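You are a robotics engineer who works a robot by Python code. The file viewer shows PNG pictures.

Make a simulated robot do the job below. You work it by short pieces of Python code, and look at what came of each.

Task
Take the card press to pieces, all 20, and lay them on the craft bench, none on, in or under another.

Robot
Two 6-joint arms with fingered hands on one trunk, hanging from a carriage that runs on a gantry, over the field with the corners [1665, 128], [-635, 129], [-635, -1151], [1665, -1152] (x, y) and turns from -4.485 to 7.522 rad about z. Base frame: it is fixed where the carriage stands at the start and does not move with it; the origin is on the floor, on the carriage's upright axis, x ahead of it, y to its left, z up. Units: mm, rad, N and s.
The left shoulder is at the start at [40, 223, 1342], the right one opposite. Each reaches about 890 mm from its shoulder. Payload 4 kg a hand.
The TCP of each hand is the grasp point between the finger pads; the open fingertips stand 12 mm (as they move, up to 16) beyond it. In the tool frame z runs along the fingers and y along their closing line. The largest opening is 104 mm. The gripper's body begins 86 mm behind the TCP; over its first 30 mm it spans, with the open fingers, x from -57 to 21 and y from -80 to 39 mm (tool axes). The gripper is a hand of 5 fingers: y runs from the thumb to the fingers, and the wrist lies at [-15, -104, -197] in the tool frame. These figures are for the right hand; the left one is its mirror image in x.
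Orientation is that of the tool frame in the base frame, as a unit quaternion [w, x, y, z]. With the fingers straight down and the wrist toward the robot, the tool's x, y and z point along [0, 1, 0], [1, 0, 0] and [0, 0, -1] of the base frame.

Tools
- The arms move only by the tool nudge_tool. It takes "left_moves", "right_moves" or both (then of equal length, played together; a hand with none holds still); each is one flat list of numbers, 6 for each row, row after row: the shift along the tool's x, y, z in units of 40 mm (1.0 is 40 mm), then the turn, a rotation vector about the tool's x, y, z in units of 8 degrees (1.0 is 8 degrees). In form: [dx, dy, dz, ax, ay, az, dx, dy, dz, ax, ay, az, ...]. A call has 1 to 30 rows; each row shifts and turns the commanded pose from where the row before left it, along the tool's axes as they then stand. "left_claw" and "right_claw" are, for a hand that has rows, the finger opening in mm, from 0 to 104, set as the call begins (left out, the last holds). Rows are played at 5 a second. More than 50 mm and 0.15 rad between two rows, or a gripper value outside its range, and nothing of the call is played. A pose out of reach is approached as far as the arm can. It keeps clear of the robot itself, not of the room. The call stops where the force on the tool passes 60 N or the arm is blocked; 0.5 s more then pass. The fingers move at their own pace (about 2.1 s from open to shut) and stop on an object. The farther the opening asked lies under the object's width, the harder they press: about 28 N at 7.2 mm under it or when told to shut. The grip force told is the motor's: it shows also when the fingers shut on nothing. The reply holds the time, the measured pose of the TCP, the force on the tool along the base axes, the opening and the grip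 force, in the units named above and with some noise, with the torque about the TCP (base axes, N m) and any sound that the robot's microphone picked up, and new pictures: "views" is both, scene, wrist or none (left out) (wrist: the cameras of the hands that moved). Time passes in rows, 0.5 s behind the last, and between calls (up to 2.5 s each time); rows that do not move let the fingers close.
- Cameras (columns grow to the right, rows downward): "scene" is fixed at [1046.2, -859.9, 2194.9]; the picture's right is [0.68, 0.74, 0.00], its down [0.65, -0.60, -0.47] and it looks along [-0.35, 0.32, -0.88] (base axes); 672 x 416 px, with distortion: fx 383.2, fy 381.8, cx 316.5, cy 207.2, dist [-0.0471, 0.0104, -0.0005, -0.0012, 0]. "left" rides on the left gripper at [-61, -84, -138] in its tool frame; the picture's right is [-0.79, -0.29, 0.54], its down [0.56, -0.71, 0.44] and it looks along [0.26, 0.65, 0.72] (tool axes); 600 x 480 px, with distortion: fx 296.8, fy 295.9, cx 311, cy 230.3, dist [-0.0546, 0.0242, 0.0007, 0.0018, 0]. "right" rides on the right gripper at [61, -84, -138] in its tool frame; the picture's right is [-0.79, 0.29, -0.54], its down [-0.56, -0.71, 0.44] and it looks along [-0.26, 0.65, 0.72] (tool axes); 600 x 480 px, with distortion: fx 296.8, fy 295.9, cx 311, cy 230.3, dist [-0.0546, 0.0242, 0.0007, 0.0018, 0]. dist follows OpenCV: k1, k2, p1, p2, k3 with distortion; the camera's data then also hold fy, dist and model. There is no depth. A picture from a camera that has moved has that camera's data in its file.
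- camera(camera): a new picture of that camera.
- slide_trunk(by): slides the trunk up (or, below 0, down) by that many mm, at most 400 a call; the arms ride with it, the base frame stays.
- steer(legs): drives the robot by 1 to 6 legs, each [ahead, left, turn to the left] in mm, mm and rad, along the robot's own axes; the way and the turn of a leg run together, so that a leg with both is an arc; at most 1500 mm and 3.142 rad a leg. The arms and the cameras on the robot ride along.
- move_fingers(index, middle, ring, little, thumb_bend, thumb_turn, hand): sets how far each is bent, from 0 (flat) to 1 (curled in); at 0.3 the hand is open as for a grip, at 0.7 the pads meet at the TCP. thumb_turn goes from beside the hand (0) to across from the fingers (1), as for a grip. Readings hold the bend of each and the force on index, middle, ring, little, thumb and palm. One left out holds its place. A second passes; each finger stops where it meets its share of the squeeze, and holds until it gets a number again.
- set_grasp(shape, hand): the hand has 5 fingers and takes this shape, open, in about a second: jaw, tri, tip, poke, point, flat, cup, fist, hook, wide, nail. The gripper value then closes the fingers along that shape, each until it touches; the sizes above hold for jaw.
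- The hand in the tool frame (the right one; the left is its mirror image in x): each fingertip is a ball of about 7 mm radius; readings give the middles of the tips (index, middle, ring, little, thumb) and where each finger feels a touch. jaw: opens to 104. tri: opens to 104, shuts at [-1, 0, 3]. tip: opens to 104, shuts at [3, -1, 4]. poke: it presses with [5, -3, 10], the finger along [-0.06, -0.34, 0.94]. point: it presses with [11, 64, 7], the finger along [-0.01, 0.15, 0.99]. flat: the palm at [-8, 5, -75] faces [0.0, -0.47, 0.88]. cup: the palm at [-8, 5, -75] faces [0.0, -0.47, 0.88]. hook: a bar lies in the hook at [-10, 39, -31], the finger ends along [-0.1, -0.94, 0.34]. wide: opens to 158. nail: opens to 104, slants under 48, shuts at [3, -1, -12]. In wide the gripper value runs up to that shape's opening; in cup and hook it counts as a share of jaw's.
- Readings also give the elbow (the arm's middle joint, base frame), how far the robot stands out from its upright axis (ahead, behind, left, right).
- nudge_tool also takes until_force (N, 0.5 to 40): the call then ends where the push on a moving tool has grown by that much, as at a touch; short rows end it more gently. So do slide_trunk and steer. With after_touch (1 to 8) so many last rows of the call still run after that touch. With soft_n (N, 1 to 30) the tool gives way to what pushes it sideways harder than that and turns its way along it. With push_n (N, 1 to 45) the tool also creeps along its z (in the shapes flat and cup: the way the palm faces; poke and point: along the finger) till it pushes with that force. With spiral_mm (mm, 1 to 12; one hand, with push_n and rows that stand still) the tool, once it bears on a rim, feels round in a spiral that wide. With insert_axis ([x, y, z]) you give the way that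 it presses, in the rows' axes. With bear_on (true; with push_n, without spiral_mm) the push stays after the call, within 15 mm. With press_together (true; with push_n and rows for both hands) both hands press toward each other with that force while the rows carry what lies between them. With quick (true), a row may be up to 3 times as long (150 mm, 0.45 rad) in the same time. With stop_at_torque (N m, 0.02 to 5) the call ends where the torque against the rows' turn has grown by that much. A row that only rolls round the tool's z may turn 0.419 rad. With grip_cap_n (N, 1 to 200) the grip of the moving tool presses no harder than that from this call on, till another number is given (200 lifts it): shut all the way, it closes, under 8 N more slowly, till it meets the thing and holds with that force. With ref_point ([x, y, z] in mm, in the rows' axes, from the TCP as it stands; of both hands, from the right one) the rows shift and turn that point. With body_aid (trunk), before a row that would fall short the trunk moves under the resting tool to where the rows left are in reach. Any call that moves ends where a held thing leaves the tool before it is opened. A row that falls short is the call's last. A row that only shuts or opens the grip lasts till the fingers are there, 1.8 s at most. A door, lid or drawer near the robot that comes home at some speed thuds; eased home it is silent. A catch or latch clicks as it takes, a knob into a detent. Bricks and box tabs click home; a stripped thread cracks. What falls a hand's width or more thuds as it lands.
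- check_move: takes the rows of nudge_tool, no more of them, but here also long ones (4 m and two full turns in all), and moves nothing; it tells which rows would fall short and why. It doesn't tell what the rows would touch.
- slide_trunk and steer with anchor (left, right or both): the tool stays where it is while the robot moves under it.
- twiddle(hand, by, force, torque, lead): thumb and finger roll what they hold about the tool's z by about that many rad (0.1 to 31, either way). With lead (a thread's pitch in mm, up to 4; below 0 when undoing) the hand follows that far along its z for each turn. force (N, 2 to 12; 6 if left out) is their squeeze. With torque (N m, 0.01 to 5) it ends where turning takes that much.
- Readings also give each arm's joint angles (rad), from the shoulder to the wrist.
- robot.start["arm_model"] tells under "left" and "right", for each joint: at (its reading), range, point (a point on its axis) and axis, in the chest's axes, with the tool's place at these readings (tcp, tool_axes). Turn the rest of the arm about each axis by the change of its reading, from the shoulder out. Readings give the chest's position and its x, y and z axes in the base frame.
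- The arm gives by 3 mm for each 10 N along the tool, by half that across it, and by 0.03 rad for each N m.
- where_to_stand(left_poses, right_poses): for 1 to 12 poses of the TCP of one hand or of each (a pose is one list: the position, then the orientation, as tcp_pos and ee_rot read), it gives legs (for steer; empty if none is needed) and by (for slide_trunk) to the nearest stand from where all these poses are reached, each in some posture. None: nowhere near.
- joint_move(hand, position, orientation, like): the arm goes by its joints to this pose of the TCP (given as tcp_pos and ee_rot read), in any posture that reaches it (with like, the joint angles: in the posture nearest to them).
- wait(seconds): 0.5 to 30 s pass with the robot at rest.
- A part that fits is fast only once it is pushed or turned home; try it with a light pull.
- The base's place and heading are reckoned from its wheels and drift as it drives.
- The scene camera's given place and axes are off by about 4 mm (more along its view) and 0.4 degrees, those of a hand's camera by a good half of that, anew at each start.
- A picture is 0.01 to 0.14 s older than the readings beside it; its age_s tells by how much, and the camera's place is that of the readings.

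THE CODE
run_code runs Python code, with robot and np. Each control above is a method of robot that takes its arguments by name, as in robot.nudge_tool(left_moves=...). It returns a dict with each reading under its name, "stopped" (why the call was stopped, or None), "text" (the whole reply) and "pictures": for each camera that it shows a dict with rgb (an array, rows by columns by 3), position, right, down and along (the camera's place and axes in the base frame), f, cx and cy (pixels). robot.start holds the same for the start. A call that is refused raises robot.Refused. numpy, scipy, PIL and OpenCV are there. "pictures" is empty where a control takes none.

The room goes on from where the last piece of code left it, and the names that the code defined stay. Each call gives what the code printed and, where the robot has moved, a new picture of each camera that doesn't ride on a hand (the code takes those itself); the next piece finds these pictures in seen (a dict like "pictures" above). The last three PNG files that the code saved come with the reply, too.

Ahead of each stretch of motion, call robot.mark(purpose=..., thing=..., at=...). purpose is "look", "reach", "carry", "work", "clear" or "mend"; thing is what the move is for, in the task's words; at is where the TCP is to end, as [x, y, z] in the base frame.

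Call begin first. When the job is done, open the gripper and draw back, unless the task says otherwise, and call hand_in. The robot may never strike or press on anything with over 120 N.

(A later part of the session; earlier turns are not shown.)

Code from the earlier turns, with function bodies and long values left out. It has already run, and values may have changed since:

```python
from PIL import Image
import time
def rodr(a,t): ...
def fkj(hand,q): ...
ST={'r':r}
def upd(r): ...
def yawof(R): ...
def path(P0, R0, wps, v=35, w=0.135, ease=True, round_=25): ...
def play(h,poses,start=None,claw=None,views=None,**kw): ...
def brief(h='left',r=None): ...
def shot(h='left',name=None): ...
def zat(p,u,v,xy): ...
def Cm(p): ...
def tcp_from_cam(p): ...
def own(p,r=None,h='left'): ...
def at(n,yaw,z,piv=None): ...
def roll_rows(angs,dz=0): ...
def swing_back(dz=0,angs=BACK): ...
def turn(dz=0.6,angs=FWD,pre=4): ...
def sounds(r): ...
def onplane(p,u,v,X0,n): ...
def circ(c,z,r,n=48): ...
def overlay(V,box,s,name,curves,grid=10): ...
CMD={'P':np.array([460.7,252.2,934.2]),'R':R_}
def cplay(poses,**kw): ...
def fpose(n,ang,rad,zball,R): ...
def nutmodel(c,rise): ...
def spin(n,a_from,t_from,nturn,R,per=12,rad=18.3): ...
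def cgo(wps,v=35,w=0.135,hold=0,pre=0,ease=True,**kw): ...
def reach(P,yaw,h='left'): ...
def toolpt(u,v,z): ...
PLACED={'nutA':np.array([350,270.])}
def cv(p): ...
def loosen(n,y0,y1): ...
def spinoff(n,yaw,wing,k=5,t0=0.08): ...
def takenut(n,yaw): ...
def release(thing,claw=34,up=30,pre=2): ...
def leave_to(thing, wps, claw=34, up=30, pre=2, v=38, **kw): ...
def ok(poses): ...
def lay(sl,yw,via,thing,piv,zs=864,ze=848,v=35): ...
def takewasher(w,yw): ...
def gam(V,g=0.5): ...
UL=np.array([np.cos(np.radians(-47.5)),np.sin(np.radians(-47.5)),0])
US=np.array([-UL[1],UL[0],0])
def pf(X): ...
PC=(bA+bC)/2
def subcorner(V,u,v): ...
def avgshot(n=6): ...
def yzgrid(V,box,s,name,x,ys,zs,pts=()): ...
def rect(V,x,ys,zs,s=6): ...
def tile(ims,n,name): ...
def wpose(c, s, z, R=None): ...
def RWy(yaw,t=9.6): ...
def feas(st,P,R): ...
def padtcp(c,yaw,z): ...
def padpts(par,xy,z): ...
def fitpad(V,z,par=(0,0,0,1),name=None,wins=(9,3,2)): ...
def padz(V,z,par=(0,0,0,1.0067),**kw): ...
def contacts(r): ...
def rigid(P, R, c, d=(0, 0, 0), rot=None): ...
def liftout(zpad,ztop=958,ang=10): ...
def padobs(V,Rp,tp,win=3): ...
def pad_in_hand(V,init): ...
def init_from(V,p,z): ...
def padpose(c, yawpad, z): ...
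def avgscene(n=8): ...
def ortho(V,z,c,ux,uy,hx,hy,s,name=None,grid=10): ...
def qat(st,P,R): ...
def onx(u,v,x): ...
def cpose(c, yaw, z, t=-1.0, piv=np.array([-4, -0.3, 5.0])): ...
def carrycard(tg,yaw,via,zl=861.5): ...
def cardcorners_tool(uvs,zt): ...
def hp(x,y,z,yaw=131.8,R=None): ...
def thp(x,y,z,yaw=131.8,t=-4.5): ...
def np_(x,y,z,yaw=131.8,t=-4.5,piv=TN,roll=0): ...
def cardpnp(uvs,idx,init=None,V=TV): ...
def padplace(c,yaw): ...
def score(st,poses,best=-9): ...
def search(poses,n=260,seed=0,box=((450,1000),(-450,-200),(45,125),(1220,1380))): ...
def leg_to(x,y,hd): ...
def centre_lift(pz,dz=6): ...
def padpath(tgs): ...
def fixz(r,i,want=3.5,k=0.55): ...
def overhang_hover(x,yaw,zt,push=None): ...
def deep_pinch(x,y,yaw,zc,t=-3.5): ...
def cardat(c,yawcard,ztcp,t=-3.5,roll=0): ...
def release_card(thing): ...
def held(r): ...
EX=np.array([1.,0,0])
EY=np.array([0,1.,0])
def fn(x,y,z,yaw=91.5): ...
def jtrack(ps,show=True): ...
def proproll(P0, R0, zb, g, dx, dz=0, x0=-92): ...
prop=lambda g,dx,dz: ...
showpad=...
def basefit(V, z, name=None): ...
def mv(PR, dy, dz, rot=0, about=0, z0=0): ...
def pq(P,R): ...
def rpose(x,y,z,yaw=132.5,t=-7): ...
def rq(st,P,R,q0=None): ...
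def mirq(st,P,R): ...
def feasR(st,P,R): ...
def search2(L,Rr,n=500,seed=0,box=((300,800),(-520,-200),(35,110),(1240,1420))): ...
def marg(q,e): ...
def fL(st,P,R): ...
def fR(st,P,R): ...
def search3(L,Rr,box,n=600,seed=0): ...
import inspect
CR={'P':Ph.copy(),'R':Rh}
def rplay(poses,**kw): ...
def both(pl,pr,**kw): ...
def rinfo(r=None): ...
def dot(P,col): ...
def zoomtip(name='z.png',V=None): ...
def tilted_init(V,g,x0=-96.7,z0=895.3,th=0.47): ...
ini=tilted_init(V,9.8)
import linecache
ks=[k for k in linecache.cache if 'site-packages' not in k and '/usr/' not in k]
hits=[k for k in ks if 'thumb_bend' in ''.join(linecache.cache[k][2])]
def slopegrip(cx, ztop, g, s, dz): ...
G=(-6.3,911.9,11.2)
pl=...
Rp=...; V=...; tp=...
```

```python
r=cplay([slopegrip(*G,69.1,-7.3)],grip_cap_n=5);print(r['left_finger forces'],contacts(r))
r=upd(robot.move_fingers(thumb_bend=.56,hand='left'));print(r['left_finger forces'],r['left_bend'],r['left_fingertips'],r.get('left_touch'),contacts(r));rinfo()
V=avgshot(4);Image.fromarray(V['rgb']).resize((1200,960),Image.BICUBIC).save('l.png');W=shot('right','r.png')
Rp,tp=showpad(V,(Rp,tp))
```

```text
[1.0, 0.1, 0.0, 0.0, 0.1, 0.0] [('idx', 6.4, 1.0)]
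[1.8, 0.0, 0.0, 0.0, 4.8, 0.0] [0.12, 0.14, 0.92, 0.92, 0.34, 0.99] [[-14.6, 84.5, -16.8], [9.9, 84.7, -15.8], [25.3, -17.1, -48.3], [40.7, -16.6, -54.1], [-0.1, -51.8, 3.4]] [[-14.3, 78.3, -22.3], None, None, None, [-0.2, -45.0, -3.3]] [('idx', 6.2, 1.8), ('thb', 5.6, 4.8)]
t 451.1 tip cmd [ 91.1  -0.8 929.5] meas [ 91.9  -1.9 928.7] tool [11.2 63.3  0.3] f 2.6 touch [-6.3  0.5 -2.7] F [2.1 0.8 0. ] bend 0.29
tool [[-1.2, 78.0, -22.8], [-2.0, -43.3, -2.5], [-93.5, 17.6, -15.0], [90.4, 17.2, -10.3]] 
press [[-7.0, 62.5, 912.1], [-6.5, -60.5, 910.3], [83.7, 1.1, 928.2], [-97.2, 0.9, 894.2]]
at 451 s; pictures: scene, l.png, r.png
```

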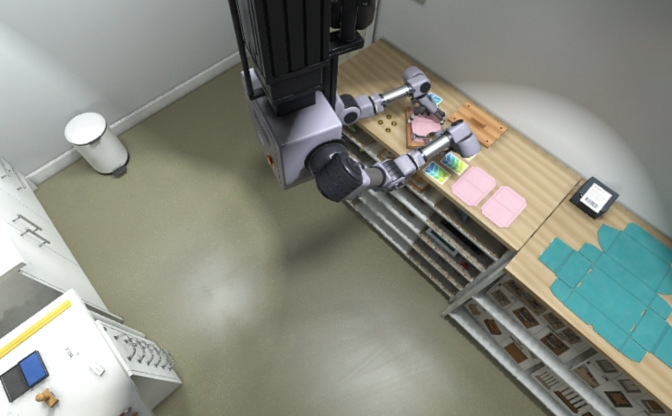

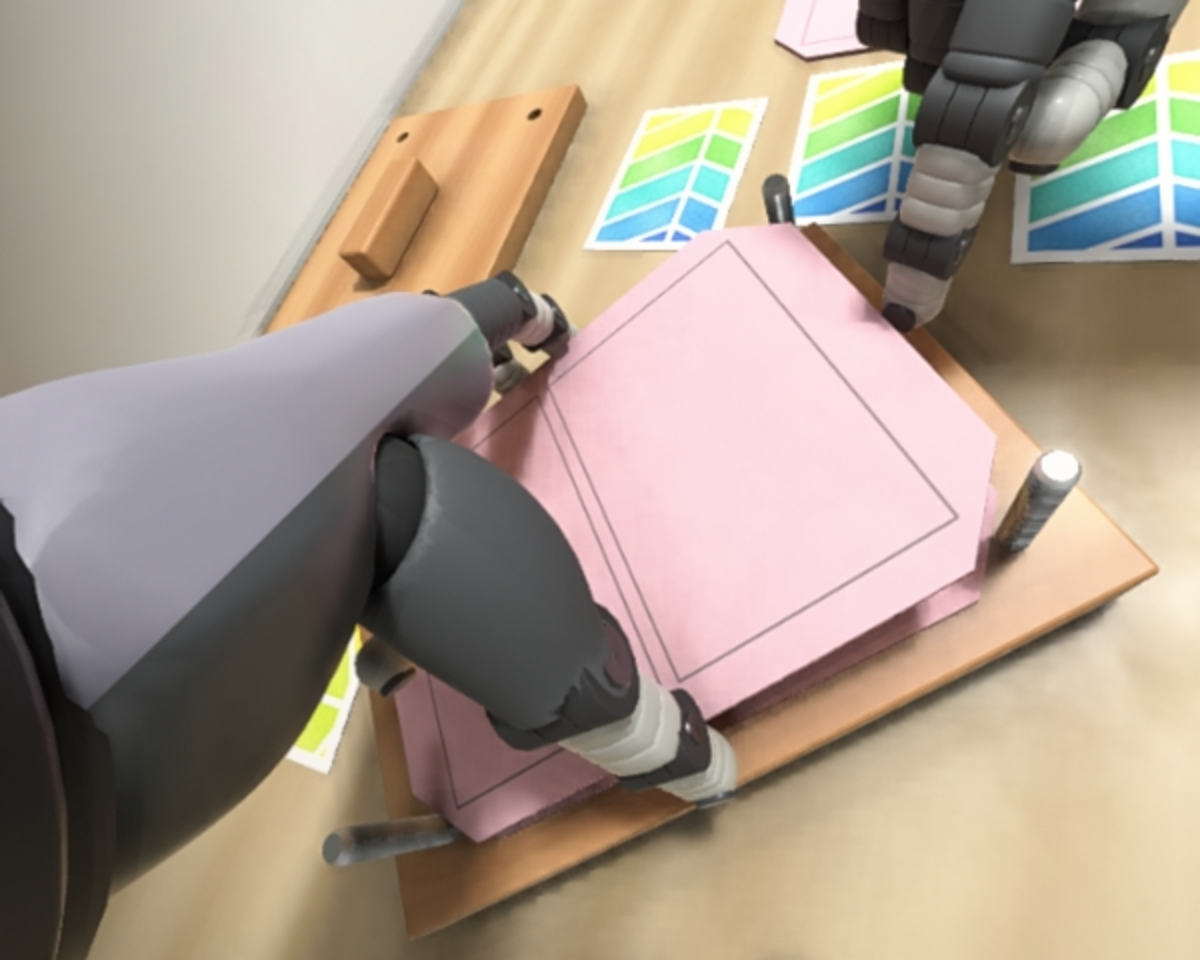

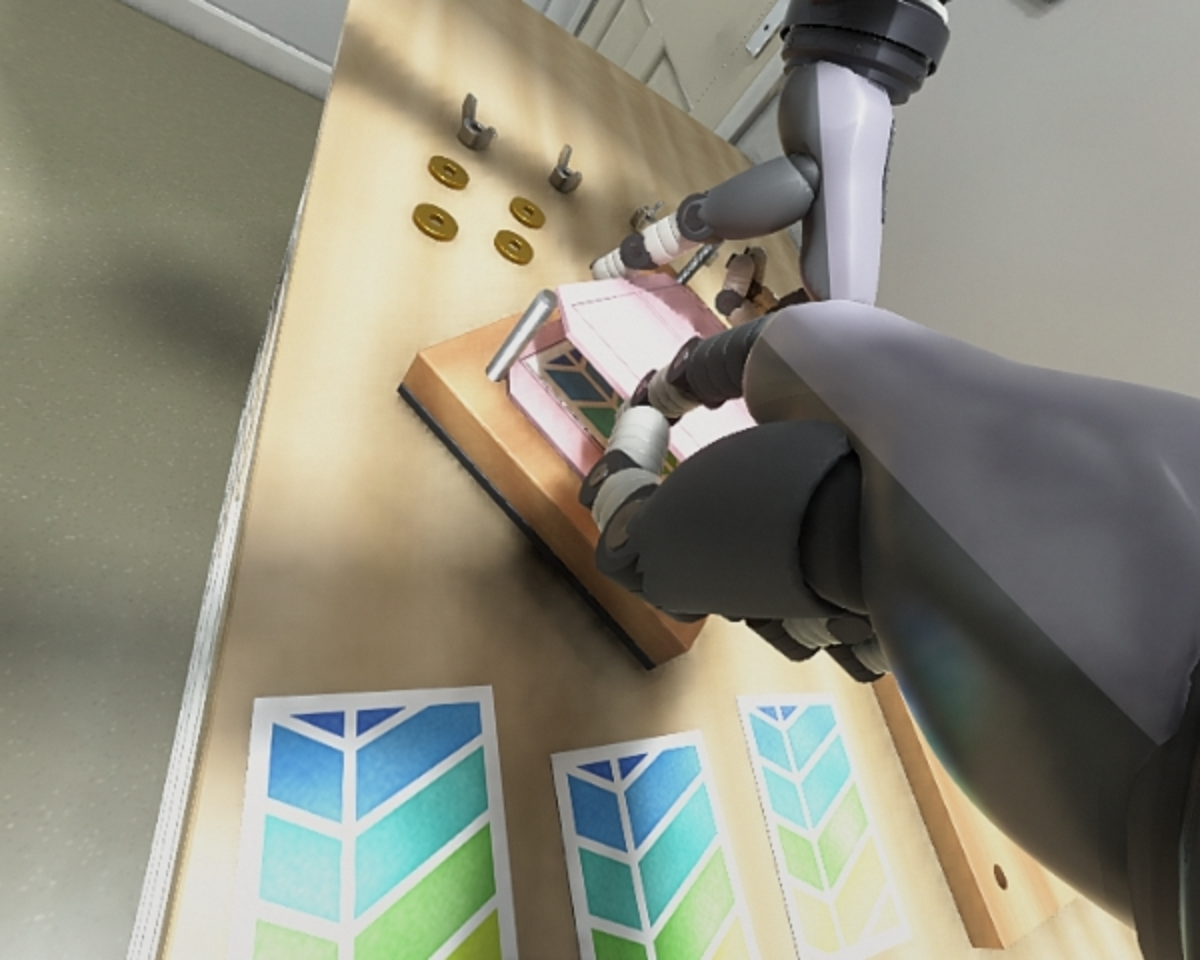

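```python
robot.mark(purpose='carry',thing='third pad',at=[235.,125.,872.])
P0,R0=CMD['P'].copy(),CMD['R']
pl=[(P0-1.2*US,R0),(P0-2*US+1*UL+[0,0,.5],R0),(P0-2.2*US+3*UL+[0,0,2],R0),(P0-2.2*US+5*UL+[0,0,5],R0)]
pr=[rpose(92,0,930,152,-7),rpose(98,0,930,152,-7),rpose(110,2,936,152,-7),rpose(124,5,955,152,-7),rpose(132,7,982,152,-7),rpose(135,8,1000,152,-7)]
r=both(pl,pr);print(r['left_finger forces'],r['left_bend'],r.get('left_touch'),contacts(r))
V=avgshot(4);Image.fromarray(V['rgb']).resize((1200,960),Image.BICUBIC).save('l.png');W=shot('right','r.png')
Rp,tp=showpad(V,(Rp,tp))
```

```text
[3.0, 0.4, 0.1, 0.0, 3.4, 0.0] [0.11, 0.14, 0.92, 0.92, 0.34, 1.0] [[-13.9, 79.0, -21.8], [10.0, 79.2, -18.5], None, None, [0.9, -44.1, -1.7]] [('idx', 6.0, 3.0), ('mid', 3.2, 0.4), ('thb', 4.8, 3.4)]
tool [[-1.2, 79.1, -22.7], [0.0, -42.1, -1.5], [-92.6, 17.4, -13.2], [91.4, 19.6, -11.0]] 
press [[-1.9, 61.3, 916.8], [-3.3, -61.6, 913.8], [88.0, -1.6, 931.3], [-93.2, 1.2, 899.4]]
at 453 s; pictures: scene, l.png, r.png
```

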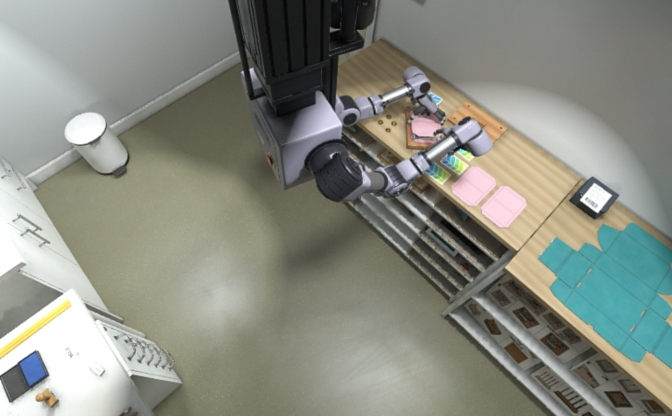

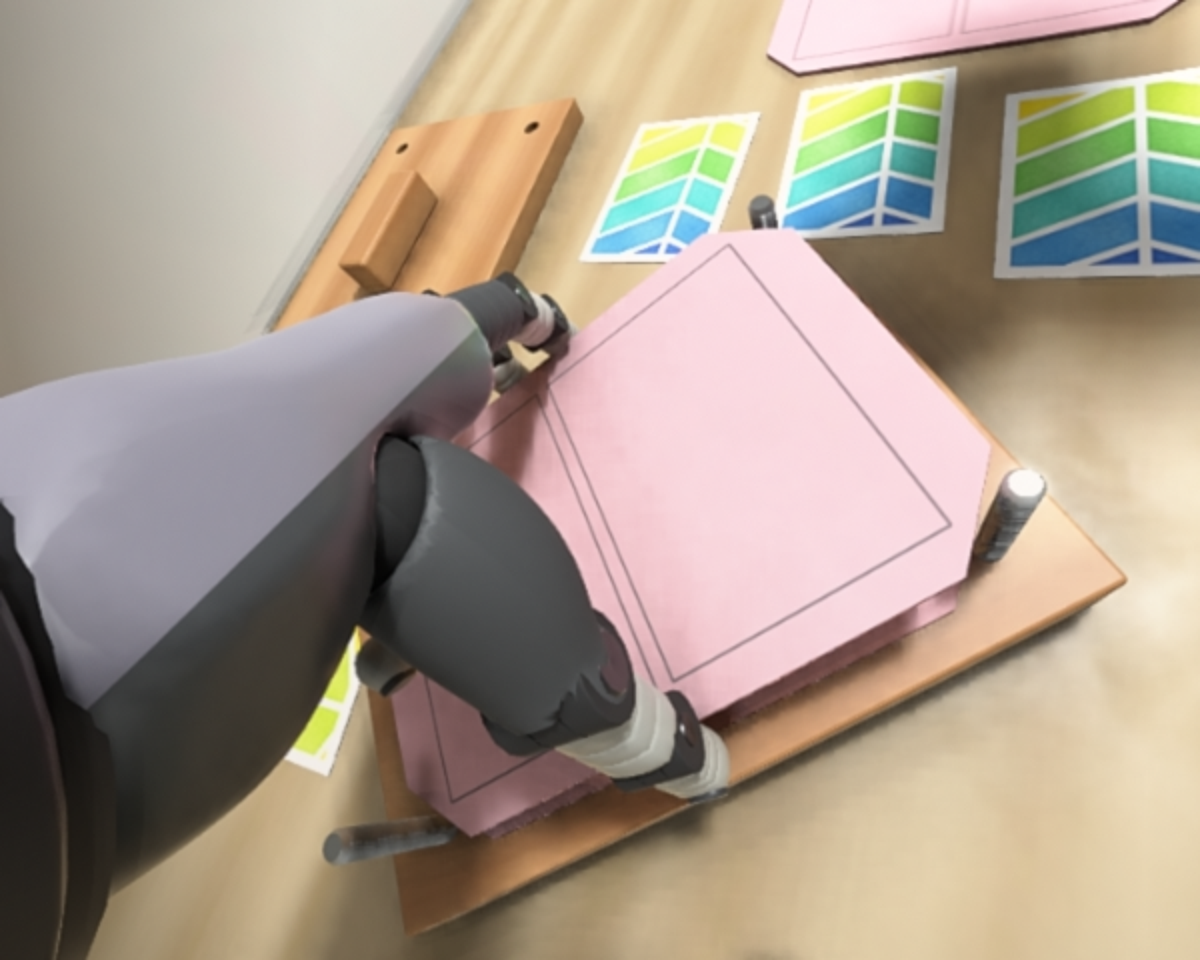

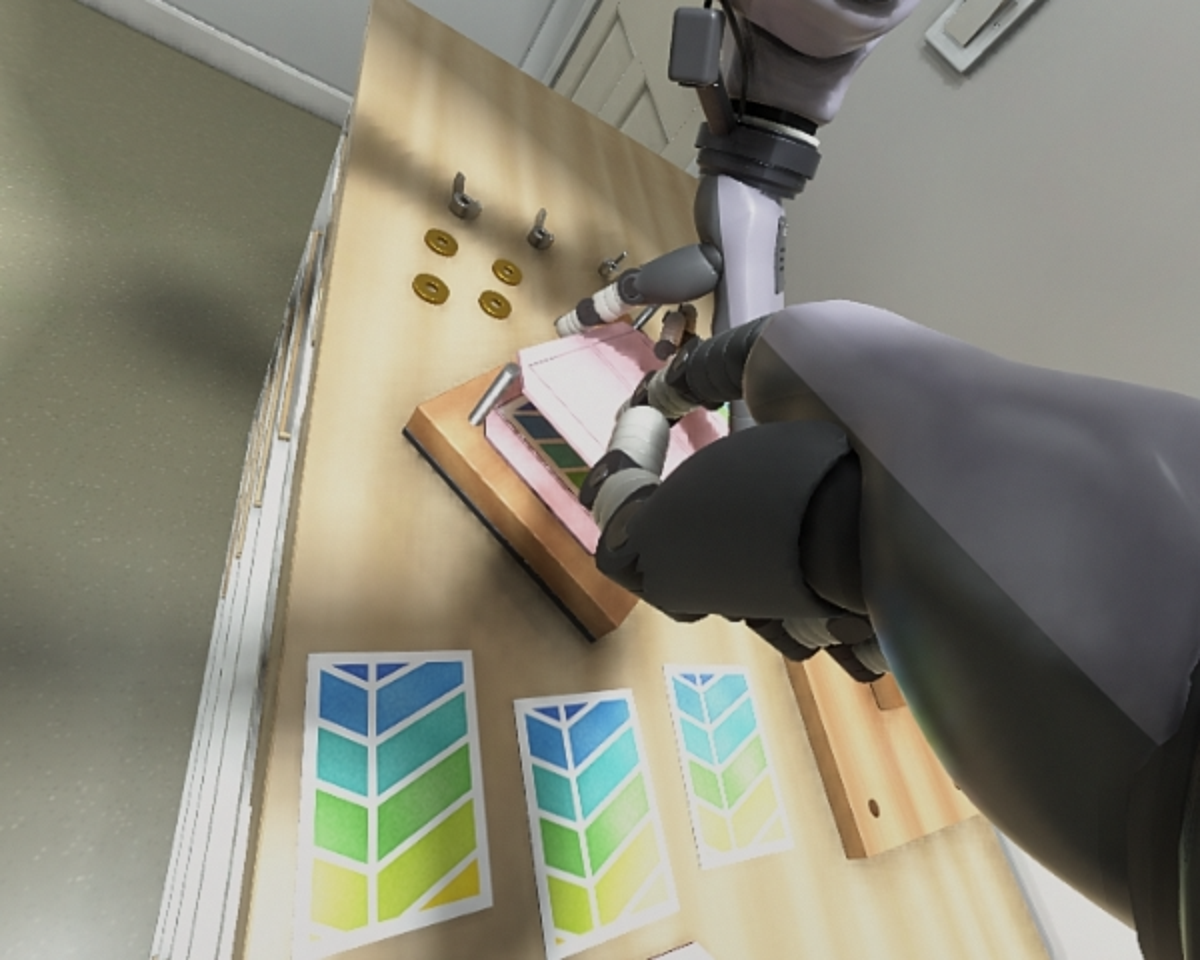

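```python
def padslope(c,yaw,z,g):
    P,R=padpose(c,yaw,z);a=np.radians(yaw)
    return rigid(P,R,[c[0],c[1],z],(0,0,0),rodr([np.cos(a),np.sin(a),0],np.radians(-g)))
def padcarry(goal,mid):
    P0,R0=CMD['P'].copy(),CMD['R']
    a=[(P0+dx*UL+[0,0,dz],R0) for dx,dz in ((.7,4),(2,10),(5,18),(8,28))]
    c0=(PC+6*UL)[:2]
    a+=[padslope(c0,43,954,9),padslope(c0+[-3,-1],46,963,8)]
    g=np.array(goal,float)
    b=path(*a[-1],[padslope(mid,70,962,7),padslope(g+[22,0],88,925,7),padslope(g+[3,0],90,896,7.5)],34,.1,ease=False)
    return a+b+[padslope(g,90,883,7.8),padslope(g,90,878,7.8),padslope(g,90,876.6,7.8)]
ps=padcarry((222,135),(400,175));print(len(ps))
for P,R in ps:
    cen=P+R@tp;cs=[cen+R@Rp@np.array([sx*92,sy*61.5,-3.1]) for sx in(-1,1) for sy in (-1,1)]
    print(cen.round(),'low corner z %.1f'%min(c_[2] for c_ in cs),'tips z %.1f'%min((P+R@np.array(ST['r']['left_fingertips'][i]))[2] for i in (0,1,4)))
Q=jtrack(ps,False);print(Q.min(0).round(2),Q.max(0).round(2));ok(ps)
```

```text
20
[558. 222. 919.] low corner z 898.8 tips z 911.7
[559. 221. 925.] low corner z 904.8 tips z 917.7
[561. 218. 933.] low corner z 912.8 tips z 925.7
[563. 216. 943.] low corner z 922.8 tips z 935.7
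[564. 216. 954.] low corner z 936.5 tips z 944.9
[561. 215. 963.] low corner z 947.1 tips z 954.1
[528. 207. 963.] low corner z 947.2 tips z 953.9
[496. 199. 963.] low corner z 947.3 tips z 953.7
[464. 191. 962.] low corner z 947.4 tips z 953.6
[431. 183. 962.] low corner z 947.6 tips z 953.4
[399. 175. 962.] low corner z 947.5 tips z 953.1
[368. 167. 954.] low corner z 940.0 tips z 945.6
[336. 159. 947.] low corner z 932.6 tips z 938.2
[305. 151. 939.] low corner z 925.1 tips z 930.7
[273. 143. 932.] low corner z 917.7 tips z 923.3
[243. 135. 923.] low corner z 908.9 tips z 914.5
[225. 135. 896.] low corner z 880.9 tips z 887.2
[222. 135. 883.] low corner z 867.4 tips z 874.2
[222. 135. 878.] low corner z 862.4 tips z 869.2
[222. 135. 877.] low corner z 861.0 tips z 867.8
[-0.05 -0.22  0.    1.12  0.08 -1.66 -0.4 ] [ 0.69  0.48  0.    1.98  0.38 -1.3   0.5 ]
every row is in reach
at 453 s; pictures: scene
```

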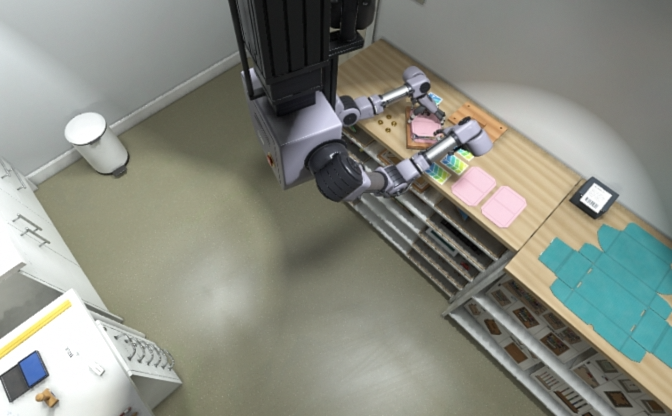

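```python
r=cplay(ps);print(r['left_finger forces'],contacts(r),r['left_elbow'],r['left_ft_force'])
V=avgshot(4);Image.fromarray(V['rgb']).resize((1200,960),Image.BICUBIC).save('l.png')
Rp,tp=showpad(V,(Rp,tp))
cen=CMD['P']+CMD['R']@tp;print(cen,[(cen+CMD['R']@Rp@np.array([sx*92,sy*61.5,-3.1])).round(1) for sx in(-1,1) for sy in (-1,1)])
```

```text
[3.2, 1.9, 0.0, 0.0, 3.1, 0.0] [('idx', 5.8, 3.2), ('mid', -6.2, 1.9), ('thb', 3.6, 3.1)] [122.2, -264.9, 1032.7] [-0.6, 0.2, 1.8]
tool [[-1.2, 79.1, -22.6], [-1.4, -42.0, -0.9], [-93.3, 18.8, -11.5], [90.7, 18.3, -12.0]] 
press [[-210.5, -264.9, 876.5], [-118.8, -346.9, 876.2], [-103.7, -237.8, 887.3], [-225.5, -374.0, 865.4]]
[222.76 134.98 876.37] [array([132.5,  72.4, 862.2]), array([131. , 195.4, 862.5]), array([315.2,  74.6, 884.1]), array([313.7, 197.6, 884.4])]
at 457 s; pictures: scene, l.png
```

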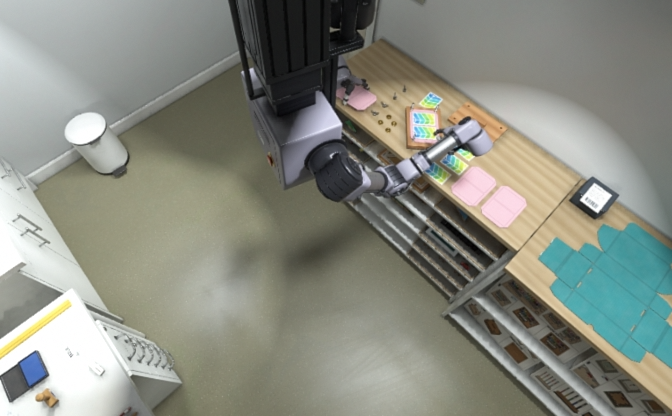

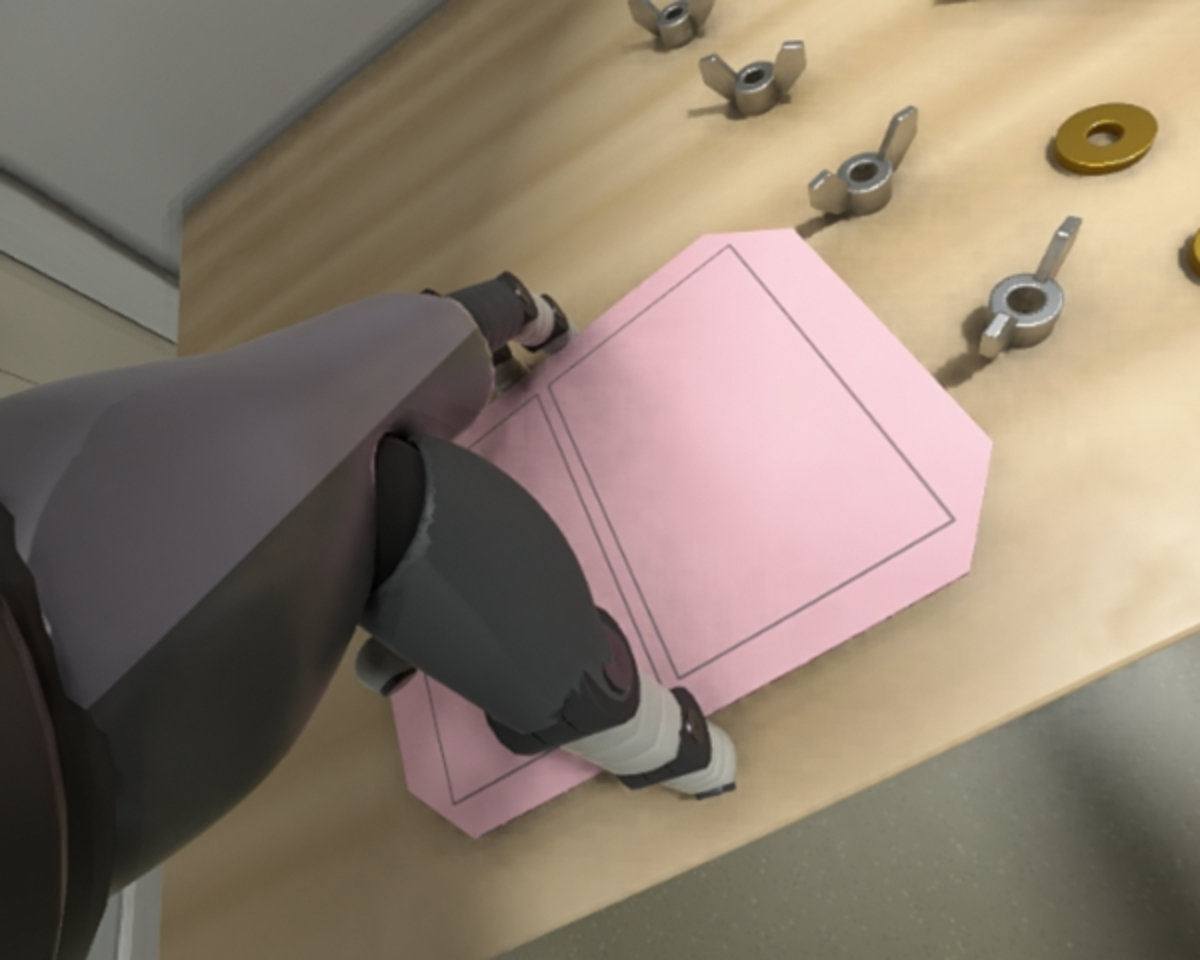

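```python
robot.mark(purpose='clear',thing='third pad',at=[float(CMD['P'][0]),float(CMD['P'][1]),float(CMD['P'][2]+40)])
r=upd(robot.move_fingers(thumb_bend=.25,hand='left'));print(r['left_finger forces'],contacts(r),[l for l in r['text'].split('\n') if 'sound' in l or 'hear' in l])
V=avgshot(3);Image.fromarray(V['rgb']).resize((1200,960),Image.BICUBIC).save('l.png')
ortho(V,863,(240,200),EX,EY,180,180,2.5,'o.png',20)
PLACED['pad3']=(222,135)
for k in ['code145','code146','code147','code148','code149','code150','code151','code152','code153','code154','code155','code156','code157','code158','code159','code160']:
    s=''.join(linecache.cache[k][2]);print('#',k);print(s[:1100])
```

```text
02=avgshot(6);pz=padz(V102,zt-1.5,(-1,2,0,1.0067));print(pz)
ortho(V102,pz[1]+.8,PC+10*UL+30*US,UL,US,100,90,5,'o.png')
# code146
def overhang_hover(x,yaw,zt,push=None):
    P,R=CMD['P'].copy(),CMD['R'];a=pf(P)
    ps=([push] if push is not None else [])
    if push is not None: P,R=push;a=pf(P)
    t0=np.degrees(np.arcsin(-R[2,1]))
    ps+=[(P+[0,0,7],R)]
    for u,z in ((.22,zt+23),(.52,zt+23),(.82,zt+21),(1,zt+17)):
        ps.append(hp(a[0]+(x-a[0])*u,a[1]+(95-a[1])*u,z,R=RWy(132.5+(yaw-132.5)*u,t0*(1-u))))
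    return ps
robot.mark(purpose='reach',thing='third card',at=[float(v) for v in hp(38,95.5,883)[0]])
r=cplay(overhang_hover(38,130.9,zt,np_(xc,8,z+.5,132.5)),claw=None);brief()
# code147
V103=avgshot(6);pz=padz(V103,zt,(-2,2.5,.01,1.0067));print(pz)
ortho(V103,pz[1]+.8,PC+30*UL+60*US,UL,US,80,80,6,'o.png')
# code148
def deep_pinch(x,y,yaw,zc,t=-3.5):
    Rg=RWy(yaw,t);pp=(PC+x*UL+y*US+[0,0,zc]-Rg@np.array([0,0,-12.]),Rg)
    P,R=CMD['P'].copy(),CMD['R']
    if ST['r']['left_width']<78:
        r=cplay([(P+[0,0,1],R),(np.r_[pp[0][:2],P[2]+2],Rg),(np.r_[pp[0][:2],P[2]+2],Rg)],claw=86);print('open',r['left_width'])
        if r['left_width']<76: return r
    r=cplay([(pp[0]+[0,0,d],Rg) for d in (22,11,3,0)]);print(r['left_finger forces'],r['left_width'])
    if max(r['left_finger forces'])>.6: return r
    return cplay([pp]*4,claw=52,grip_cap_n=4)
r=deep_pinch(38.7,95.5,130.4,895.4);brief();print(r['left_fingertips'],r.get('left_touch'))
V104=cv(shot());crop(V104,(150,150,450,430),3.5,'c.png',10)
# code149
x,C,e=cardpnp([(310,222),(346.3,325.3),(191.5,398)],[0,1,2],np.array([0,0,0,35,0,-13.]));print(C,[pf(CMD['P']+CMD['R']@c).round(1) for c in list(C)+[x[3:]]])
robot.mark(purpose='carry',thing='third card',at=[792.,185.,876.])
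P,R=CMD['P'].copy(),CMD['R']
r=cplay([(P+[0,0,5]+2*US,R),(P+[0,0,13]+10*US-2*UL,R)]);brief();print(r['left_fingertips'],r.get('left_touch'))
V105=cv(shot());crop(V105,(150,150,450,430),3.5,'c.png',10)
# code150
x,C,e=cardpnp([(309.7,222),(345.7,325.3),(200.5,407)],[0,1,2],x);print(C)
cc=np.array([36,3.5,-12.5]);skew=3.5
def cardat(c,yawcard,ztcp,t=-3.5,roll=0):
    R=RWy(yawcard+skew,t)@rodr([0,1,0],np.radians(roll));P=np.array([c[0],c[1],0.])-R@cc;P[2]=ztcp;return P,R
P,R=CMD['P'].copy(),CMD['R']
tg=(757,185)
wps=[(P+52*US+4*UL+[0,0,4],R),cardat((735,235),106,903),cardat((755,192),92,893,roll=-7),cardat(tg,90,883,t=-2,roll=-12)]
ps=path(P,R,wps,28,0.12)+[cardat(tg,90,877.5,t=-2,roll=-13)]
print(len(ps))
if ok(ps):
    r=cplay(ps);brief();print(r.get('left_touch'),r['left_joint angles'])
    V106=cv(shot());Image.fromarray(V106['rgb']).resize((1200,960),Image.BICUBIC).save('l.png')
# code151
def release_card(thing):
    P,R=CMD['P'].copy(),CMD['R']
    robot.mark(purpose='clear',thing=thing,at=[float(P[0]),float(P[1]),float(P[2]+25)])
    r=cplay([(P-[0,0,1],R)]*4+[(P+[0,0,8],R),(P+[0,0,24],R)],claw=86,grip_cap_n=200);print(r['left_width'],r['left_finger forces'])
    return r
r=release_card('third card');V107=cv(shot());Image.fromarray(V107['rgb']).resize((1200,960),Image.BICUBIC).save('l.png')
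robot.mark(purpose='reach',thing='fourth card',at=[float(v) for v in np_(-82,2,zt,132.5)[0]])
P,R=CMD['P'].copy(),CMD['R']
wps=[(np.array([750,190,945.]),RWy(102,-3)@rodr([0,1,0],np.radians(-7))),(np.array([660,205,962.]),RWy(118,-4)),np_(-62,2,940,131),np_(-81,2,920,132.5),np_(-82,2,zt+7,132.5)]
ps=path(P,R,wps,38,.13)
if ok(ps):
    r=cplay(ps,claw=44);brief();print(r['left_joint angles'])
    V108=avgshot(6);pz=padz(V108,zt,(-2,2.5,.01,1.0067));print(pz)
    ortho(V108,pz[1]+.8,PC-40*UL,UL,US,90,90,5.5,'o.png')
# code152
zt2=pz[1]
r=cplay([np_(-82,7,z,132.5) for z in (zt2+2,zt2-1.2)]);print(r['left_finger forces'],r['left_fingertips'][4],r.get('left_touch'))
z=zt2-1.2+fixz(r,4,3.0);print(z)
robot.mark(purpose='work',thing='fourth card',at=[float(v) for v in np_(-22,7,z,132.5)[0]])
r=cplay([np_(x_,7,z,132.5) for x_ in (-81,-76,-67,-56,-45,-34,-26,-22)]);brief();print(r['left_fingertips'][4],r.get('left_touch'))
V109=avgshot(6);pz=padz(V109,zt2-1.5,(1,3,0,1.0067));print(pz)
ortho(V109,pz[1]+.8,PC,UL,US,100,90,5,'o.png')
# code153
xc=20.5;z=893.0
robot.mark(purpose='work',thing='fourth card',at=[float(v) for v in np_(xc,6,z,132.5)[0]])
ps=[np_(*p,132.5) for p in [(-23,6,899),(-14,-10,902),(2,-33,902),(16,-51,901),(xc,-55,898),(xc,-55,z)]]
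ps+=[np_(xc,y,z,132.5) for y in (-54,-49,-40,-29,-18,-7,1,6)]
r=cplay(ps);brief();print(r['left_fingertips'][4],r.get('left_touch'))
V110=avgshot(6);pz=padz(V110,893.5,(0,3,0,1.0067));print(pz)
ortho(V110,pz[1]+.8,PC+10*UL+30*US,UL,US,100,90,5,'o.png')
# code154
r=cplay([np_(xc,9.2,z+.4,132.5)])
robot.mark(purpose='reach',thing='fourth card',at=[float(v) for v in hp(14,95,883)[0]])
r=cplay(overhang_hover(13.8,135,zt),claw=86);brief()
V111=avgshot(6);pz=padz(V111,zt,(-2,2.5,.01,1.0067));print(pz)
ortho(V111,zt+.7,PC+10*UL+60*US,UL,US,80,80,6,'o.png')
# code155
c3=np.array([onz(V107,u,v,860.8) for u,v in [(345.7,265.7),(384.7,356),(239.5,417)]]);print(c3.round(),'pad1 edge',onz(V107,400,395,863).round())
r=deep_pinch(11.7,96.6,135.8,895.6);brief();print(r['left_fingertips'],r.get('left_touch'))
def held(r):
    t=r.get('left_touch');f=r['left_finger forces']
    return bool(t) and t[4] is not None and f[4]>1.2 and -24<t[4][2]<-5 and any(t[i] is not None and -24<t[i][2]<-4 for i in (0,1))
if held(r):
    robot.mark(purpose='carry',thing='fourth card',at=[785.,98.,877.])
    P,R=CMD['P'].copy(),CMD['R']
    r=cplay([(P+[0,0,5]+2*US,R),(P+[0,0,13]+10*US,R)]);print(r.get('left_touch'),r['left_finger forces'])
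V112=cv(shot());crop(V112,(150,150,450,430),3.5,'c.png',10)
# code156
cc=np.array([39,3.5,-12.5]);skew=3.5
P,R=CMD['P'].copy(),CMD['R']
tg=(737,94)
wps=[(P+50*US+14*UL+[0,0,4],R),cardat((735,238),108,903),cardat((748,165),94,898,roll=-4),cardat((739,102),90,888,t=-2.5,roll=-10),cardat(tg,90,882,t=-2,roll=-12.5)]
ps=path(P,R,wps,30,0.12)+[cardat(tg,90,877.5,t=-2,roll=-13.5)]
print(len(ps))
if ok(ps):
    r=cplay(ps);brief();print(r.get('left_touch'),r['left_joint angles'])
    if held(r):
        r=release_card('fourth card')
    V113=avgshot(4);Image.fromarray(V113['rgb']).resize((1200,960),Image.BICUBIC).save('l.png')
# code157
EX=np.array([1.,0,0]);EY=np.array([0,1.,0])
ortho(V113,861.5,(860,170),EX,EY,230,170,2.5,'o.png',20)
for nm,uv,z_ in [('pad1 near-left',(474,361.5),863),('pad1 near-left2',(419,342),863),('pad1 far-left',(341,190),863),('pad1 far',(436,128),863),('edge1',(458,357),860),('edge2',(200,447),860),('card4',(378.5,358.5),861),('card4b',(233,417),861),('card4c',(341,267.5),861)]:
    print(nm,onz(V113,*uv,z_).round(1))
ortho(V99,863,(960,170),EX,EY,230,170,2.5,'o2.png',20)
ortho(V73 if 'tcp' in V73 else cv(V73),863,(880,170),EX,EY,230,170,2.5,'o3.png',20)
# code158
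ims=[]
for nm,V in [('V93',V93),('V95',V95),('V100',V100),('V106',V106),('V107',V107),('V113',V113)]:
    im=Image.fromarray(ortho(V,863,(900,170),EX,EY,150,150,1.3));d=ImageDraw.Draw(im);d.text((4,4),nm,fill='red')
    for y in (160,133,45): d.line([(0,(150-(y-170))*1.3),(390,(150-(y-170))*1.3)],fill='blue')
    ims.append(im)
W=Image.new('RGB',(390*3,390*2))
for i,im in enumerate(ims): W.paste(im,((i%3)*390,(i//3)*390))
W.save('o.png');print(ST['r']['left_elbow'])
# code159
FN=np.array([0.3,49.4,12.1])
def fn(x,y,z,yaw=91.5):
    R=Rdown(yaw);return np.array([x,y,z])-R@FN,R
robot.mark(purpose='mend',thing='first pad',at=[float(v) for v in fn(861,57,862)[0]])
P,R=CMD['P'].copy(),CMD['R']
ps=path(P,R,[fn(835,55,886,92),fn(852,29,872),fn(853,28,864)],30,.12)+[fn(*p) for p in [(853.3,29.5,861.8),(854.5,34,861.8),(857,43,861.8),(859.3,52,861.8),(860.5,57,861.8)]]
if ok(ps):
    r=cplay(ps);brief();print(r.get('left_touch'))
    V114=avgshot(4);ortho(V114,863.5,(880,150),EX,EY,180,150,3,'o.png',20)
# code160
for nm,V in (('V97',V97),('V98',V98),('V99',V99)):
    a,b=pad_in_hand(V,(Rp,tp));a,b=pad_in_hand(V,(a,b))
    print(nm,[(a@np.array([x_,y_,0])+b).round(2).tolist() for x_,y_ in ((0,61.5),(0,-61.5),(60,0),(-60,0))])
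at 458 s; pictures: scene, l.png, o.png
```

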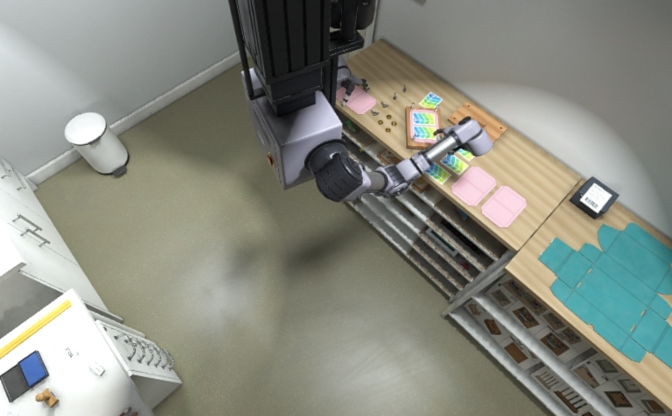

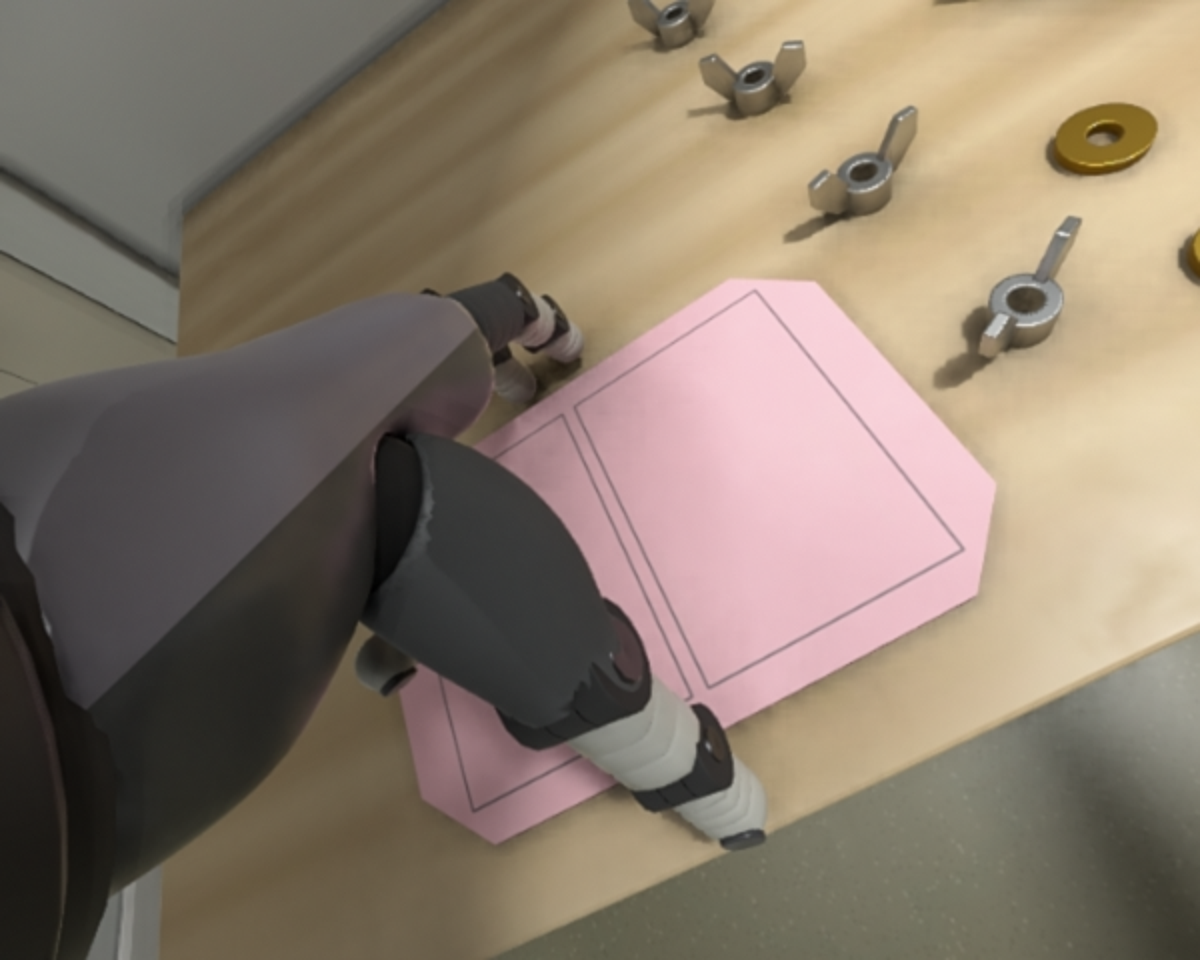

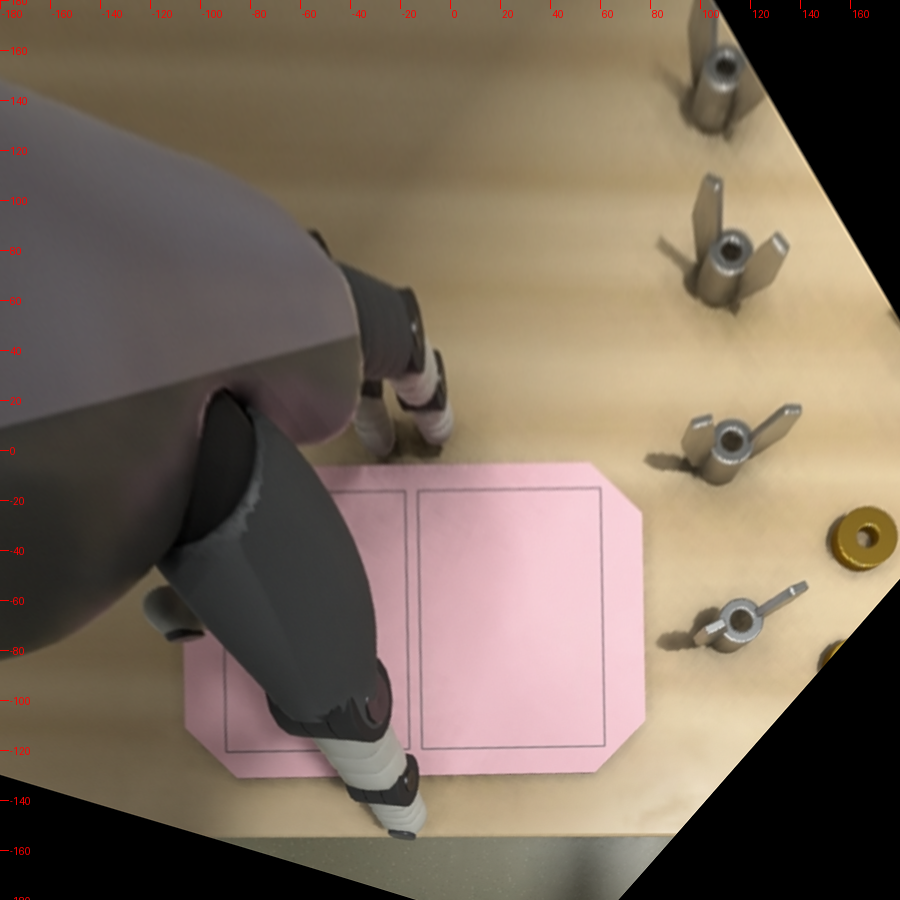

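```python
cc=np.array([37,3.5,-12.5]);skew=3.5
core=[np_(38,-55,891,132.5),np_(38,8,891,132.5),np_(-82,7,891,132.5),np_(-62,2,945,132.5),hp(38,96,879,R=RWy(135,-3.5)),hp(12,96,879,R=RWy(135,-3.5)),hp(38,146,900,R=RWy(132,-3.5))]
dests={'R':[cardat((885,318),90,877.5,-2,-13),cardat((885,412),90,877.5,-2,-13)],
       'R2':[cardat((885,318),90,877.5,-2,-13),cardat((1005,322),80,877.5,-2,-13)],
       'L':[cardat((345,440),90,877.5,-2,-13),cardat((225,435),90,877.5,-2,-13)]}
t0=time.time();res=[]
for hd in (30,40,50,60,72):
  for x in (466,540,620,700,780):
    for y in (-429,-370,-310):
        st=(x,y,hd,1342);m=9
        for p in core:
            m=min(m,fL(st,*p))
            if m<0.03:break
        if m<0.03: continue
        res.append((hd,x,y,round(m,2),{k:round(min(fL(st,*p) for p in v),2) for k,v in dests.items()}))
for a in res: print(a)
print(time.time()-t0)
```

```text
(30, 466, -429, np.float64(0.03), {'R': -1, 'R2': -1, 'L': np.float64(0.01)})
(40, 466, -370, np.float64(0.07), {'R': -1, 'R2': -1, 'L': np.float64(0.01)})
(40, 540, -429, np.float64(0.14), {'R': -1, 'R2': -1, 'L': np.float64(0.08)})
(40, 540, -370, np.float64(0.05), {'R': -1, 'R2': -1, 'L': np.float64(-0.09)})
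(40, 620, -429, np.float64(0.15), {'R': -1, 'R2': -1, 'L': -1})
(40, 620, -370, np.float64(0.11), {'R': np.float64(-0.24), 'R2': -1, 'L': np.float64(-0.03)})
(40, 620, -310, np.float64(0.09), {'R': np.float64(0.13), 'R2': np.float64(0.03), 'L': -1})
(50, 540, -370, np.float64(0.08), {'R': -1, 'R2': -1, 'L': np.float64(0.19)})
(50, 620, -429, np.float64(0.21), {'R': -1, 'R2': -1, 'L': -1})
(50, 620, -370, np.float64(0.16), {'R': -1, 'R2': -1, 'L': np.float64(0.1)})
(50, 620, -310, np.float64(0.08), {'R': np.float64(-0.11), 'R2': -1, 'L': np.float64(-0.09)})
(50, 700, -429, np.float64(0.28), {'R': -1, 'R2': -1, 'L': -1})
(50, 700, -370, np.float64(0.23), {'R': np.float64(-0.07), 'R2': np.float64(-0.06), 'L': -1})
(50, 700, -310, np.float64(0.18), {'R': np.float64(0.18), 'R2': np.float64(0.09), 'L': np.float64(-0.13)})
(60, 540, -370, np.float64(0.04), {'R': -1, 'R2': -1, 'L': np.float64(0.2)})
(60, 620, -429, np.float64(0.06), {'R': -1, 'R2': -1, 'L': -1})
(60, 620, -370, np.float64(0.07), {'R': -1, 'R2': -1, 'L': np.float64(0.08)})
(60, 700, -429, np.float64(0.21), {'R': -1, 'R2': -1, 'L': -1})
(60, 700, -370, np.float64(0.24), {'R': -1, 'R2': -1, 'L': -1})
(60, 700, -310, np.float64(0.14), {'R': np.float64(-0.01), 'R2': np.float64(-0.07), 'L': np.float64(0.15)})
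(60, 780, -429, np.float64(0.31), {'R': -1, 'R2': -1, 'L': -1})
(60, 780, -370, np.float64(0.36), {'R': np.float64(-0.05), 'R2': np.float64(0.04), 'L': -1})
(60, 780, -310, np.float64(0.18), {'R': np.float64(0.12), 'R2': np.float64(0.01), 'L': -1})
(72, 700, -370, np.float64(0.05), {'R': -1, 'R2': -1, 'L': -1})
(72, 780, -429, np.float64(0.16), {'R': -1, 'R2': -1, 'L': -1})
(72, 780, -370, np.float64(0.2), {'R': -1, 'R2': -1, 'L': -1})
(72, 780, -310, np.float64(0.12), {'R': -1, 'R2': -1, 'L': -1})
5.095503568649292
at 458 s; pictures: none, as the robot has not moved
```

```python
stA=(466.0,-429.1,72.4,1342.4);stB=(695,-315,49,1342.4)
def carry_frame(P,R,s0,s1):
    Q=rodr([0,0,1],np.radians(s1[2]-s0[2]));return np.array([s1[0],s1[1],0])+Q@(np.array(P)-[s0[0],s0[1],0]),Q@R
print([round(fL(stB,*p),2) for p in core+dests['R']])
hov=np_(38,-50,985,126)
pre=carry_frame(*hov,stB,stA);print(pre[0],yawof(pre[1]))
P0,R0=CMD['P'].copy(),CMD['R']
ps=path(P0,R0,[(P0+[0,1,22],R0),(np.array([215,100,950.]),RWy(108,4)),pre],36,.14);print(len(ps))
Q=jtrack(ps,False);print(Q.min(0).round(2),Q.max(0).round(2));ok(ps)
print('right tcp at B',carry_frame(CR['P'],CR['R'],stA,stB)[0])
qr=np.array(ST['r']['right_joint angles']);CB=rodr([0,0,1],np.radians(stB[2]));cB=np.array([stB[0],stB[1],stB[3]])
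def armpts(h,q):
    T,R,J,Pj=fkj(h,q);pts=[Pj[1],Pj[2],Pj[4],T,T+R@[(-61 if h=='left' else 61),-84,-138]];out=[]
    for a,b in ((0,1),(1,2),(2,3),(2,4)): out+=[pts[a]+(pts[b]-pts[a])*u for u in np.linspace(0,1,8)]
    out+=[T+R@[0,63,-40]]
    return np.array(out)
RP=armpts('right',qr)
for p in core+dests['R']+[hov]:
    q,e=qat(stB,*p);LP=armpts('left',q);print(p[0].round(),q,'elbow',(cB+CB@LP[7]).round(),'gap',np.linalg.norm(LP[:,None]-RP[None],axis=2).min().round())
print(leg_to(695.9,-312.5,49))
```

```text
[np.float64(0.22), np.float64(0.21), np.float64(0.34), np.float64(0.19), np.float64(0.21), np.float64(0.27), np.float64(0.28), np.float64(0.2), np.float64(0.16)]
[115.12 -40.   998.66] 149.4
10
[-0.47  0.37  0.    1.9  -0.2  -1.97  0.5 ] [-0.04  0.63  0.    2.48  0.39 -1.34  1.58]
every row is in reach
right tcp at B [1137.4    77.17  992.1 ]
[521. 176. 905.] [-0.48  0.37  0.    2.21 -0.41 -1.73  1.57] elbow [ 380. -148. 1044.] gap 441.0
[568. 218. 905.] [-0.25  0.26  0.    2.06 -0.48 -1.74  1.43] elbow [ 452. -120. 1013.] gap 431.0
[486. 306. 905.] [-0.33  0.75  0.    1.93 -0.02 -1.61  1.71] elbow [ 341.  -25. 1094.] gap 441.0
[496. 288. 959.] [-0.4   0.92  0.    2.13  0.12 -1.76  1.84] elbow [ 311.    1. 1139.] gap 441.0
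[656. 257. 879.] [ 0.03  0.06  0.    1.73 -0.65 -1.68  1.4 ] elbow [ 564.  -94. 1000.] gap 359.0
[638. 276. 879.] [ 0.04  0.14  0.    1.72 -0.57 -1.68  1.41] elbow [ 546.  -74. 1003.] gap 381.0
[693. 291. 900.] [ 0.17  0.04  0.    1.63 -0.66 -1.67  1.33] elbow [ 600.  -63. 1009.] gap 334.0
[924. 317. 878.] [ 0.39 -0.16  0.    1.27 -0.55 -1.06  0.98] elbow [ 697.  -56. 1040.] gap 182.0
[924. 411. 878.] [ 0.64 -0.02  0.    0.88 -0.43 -0.92  1.02] elbow [ 709.   30. 1085.] gap 251.0
[528. 181. 999.] [-0.48  0.64  0.    2.48 -0.18 -1.97  1.59] elbow [ 332.  -80. 1084.] gap 441.0
[212.65055496847518, -145.0476506826917, -0.40778866652277845]
at 458 s; pictures: scene
```

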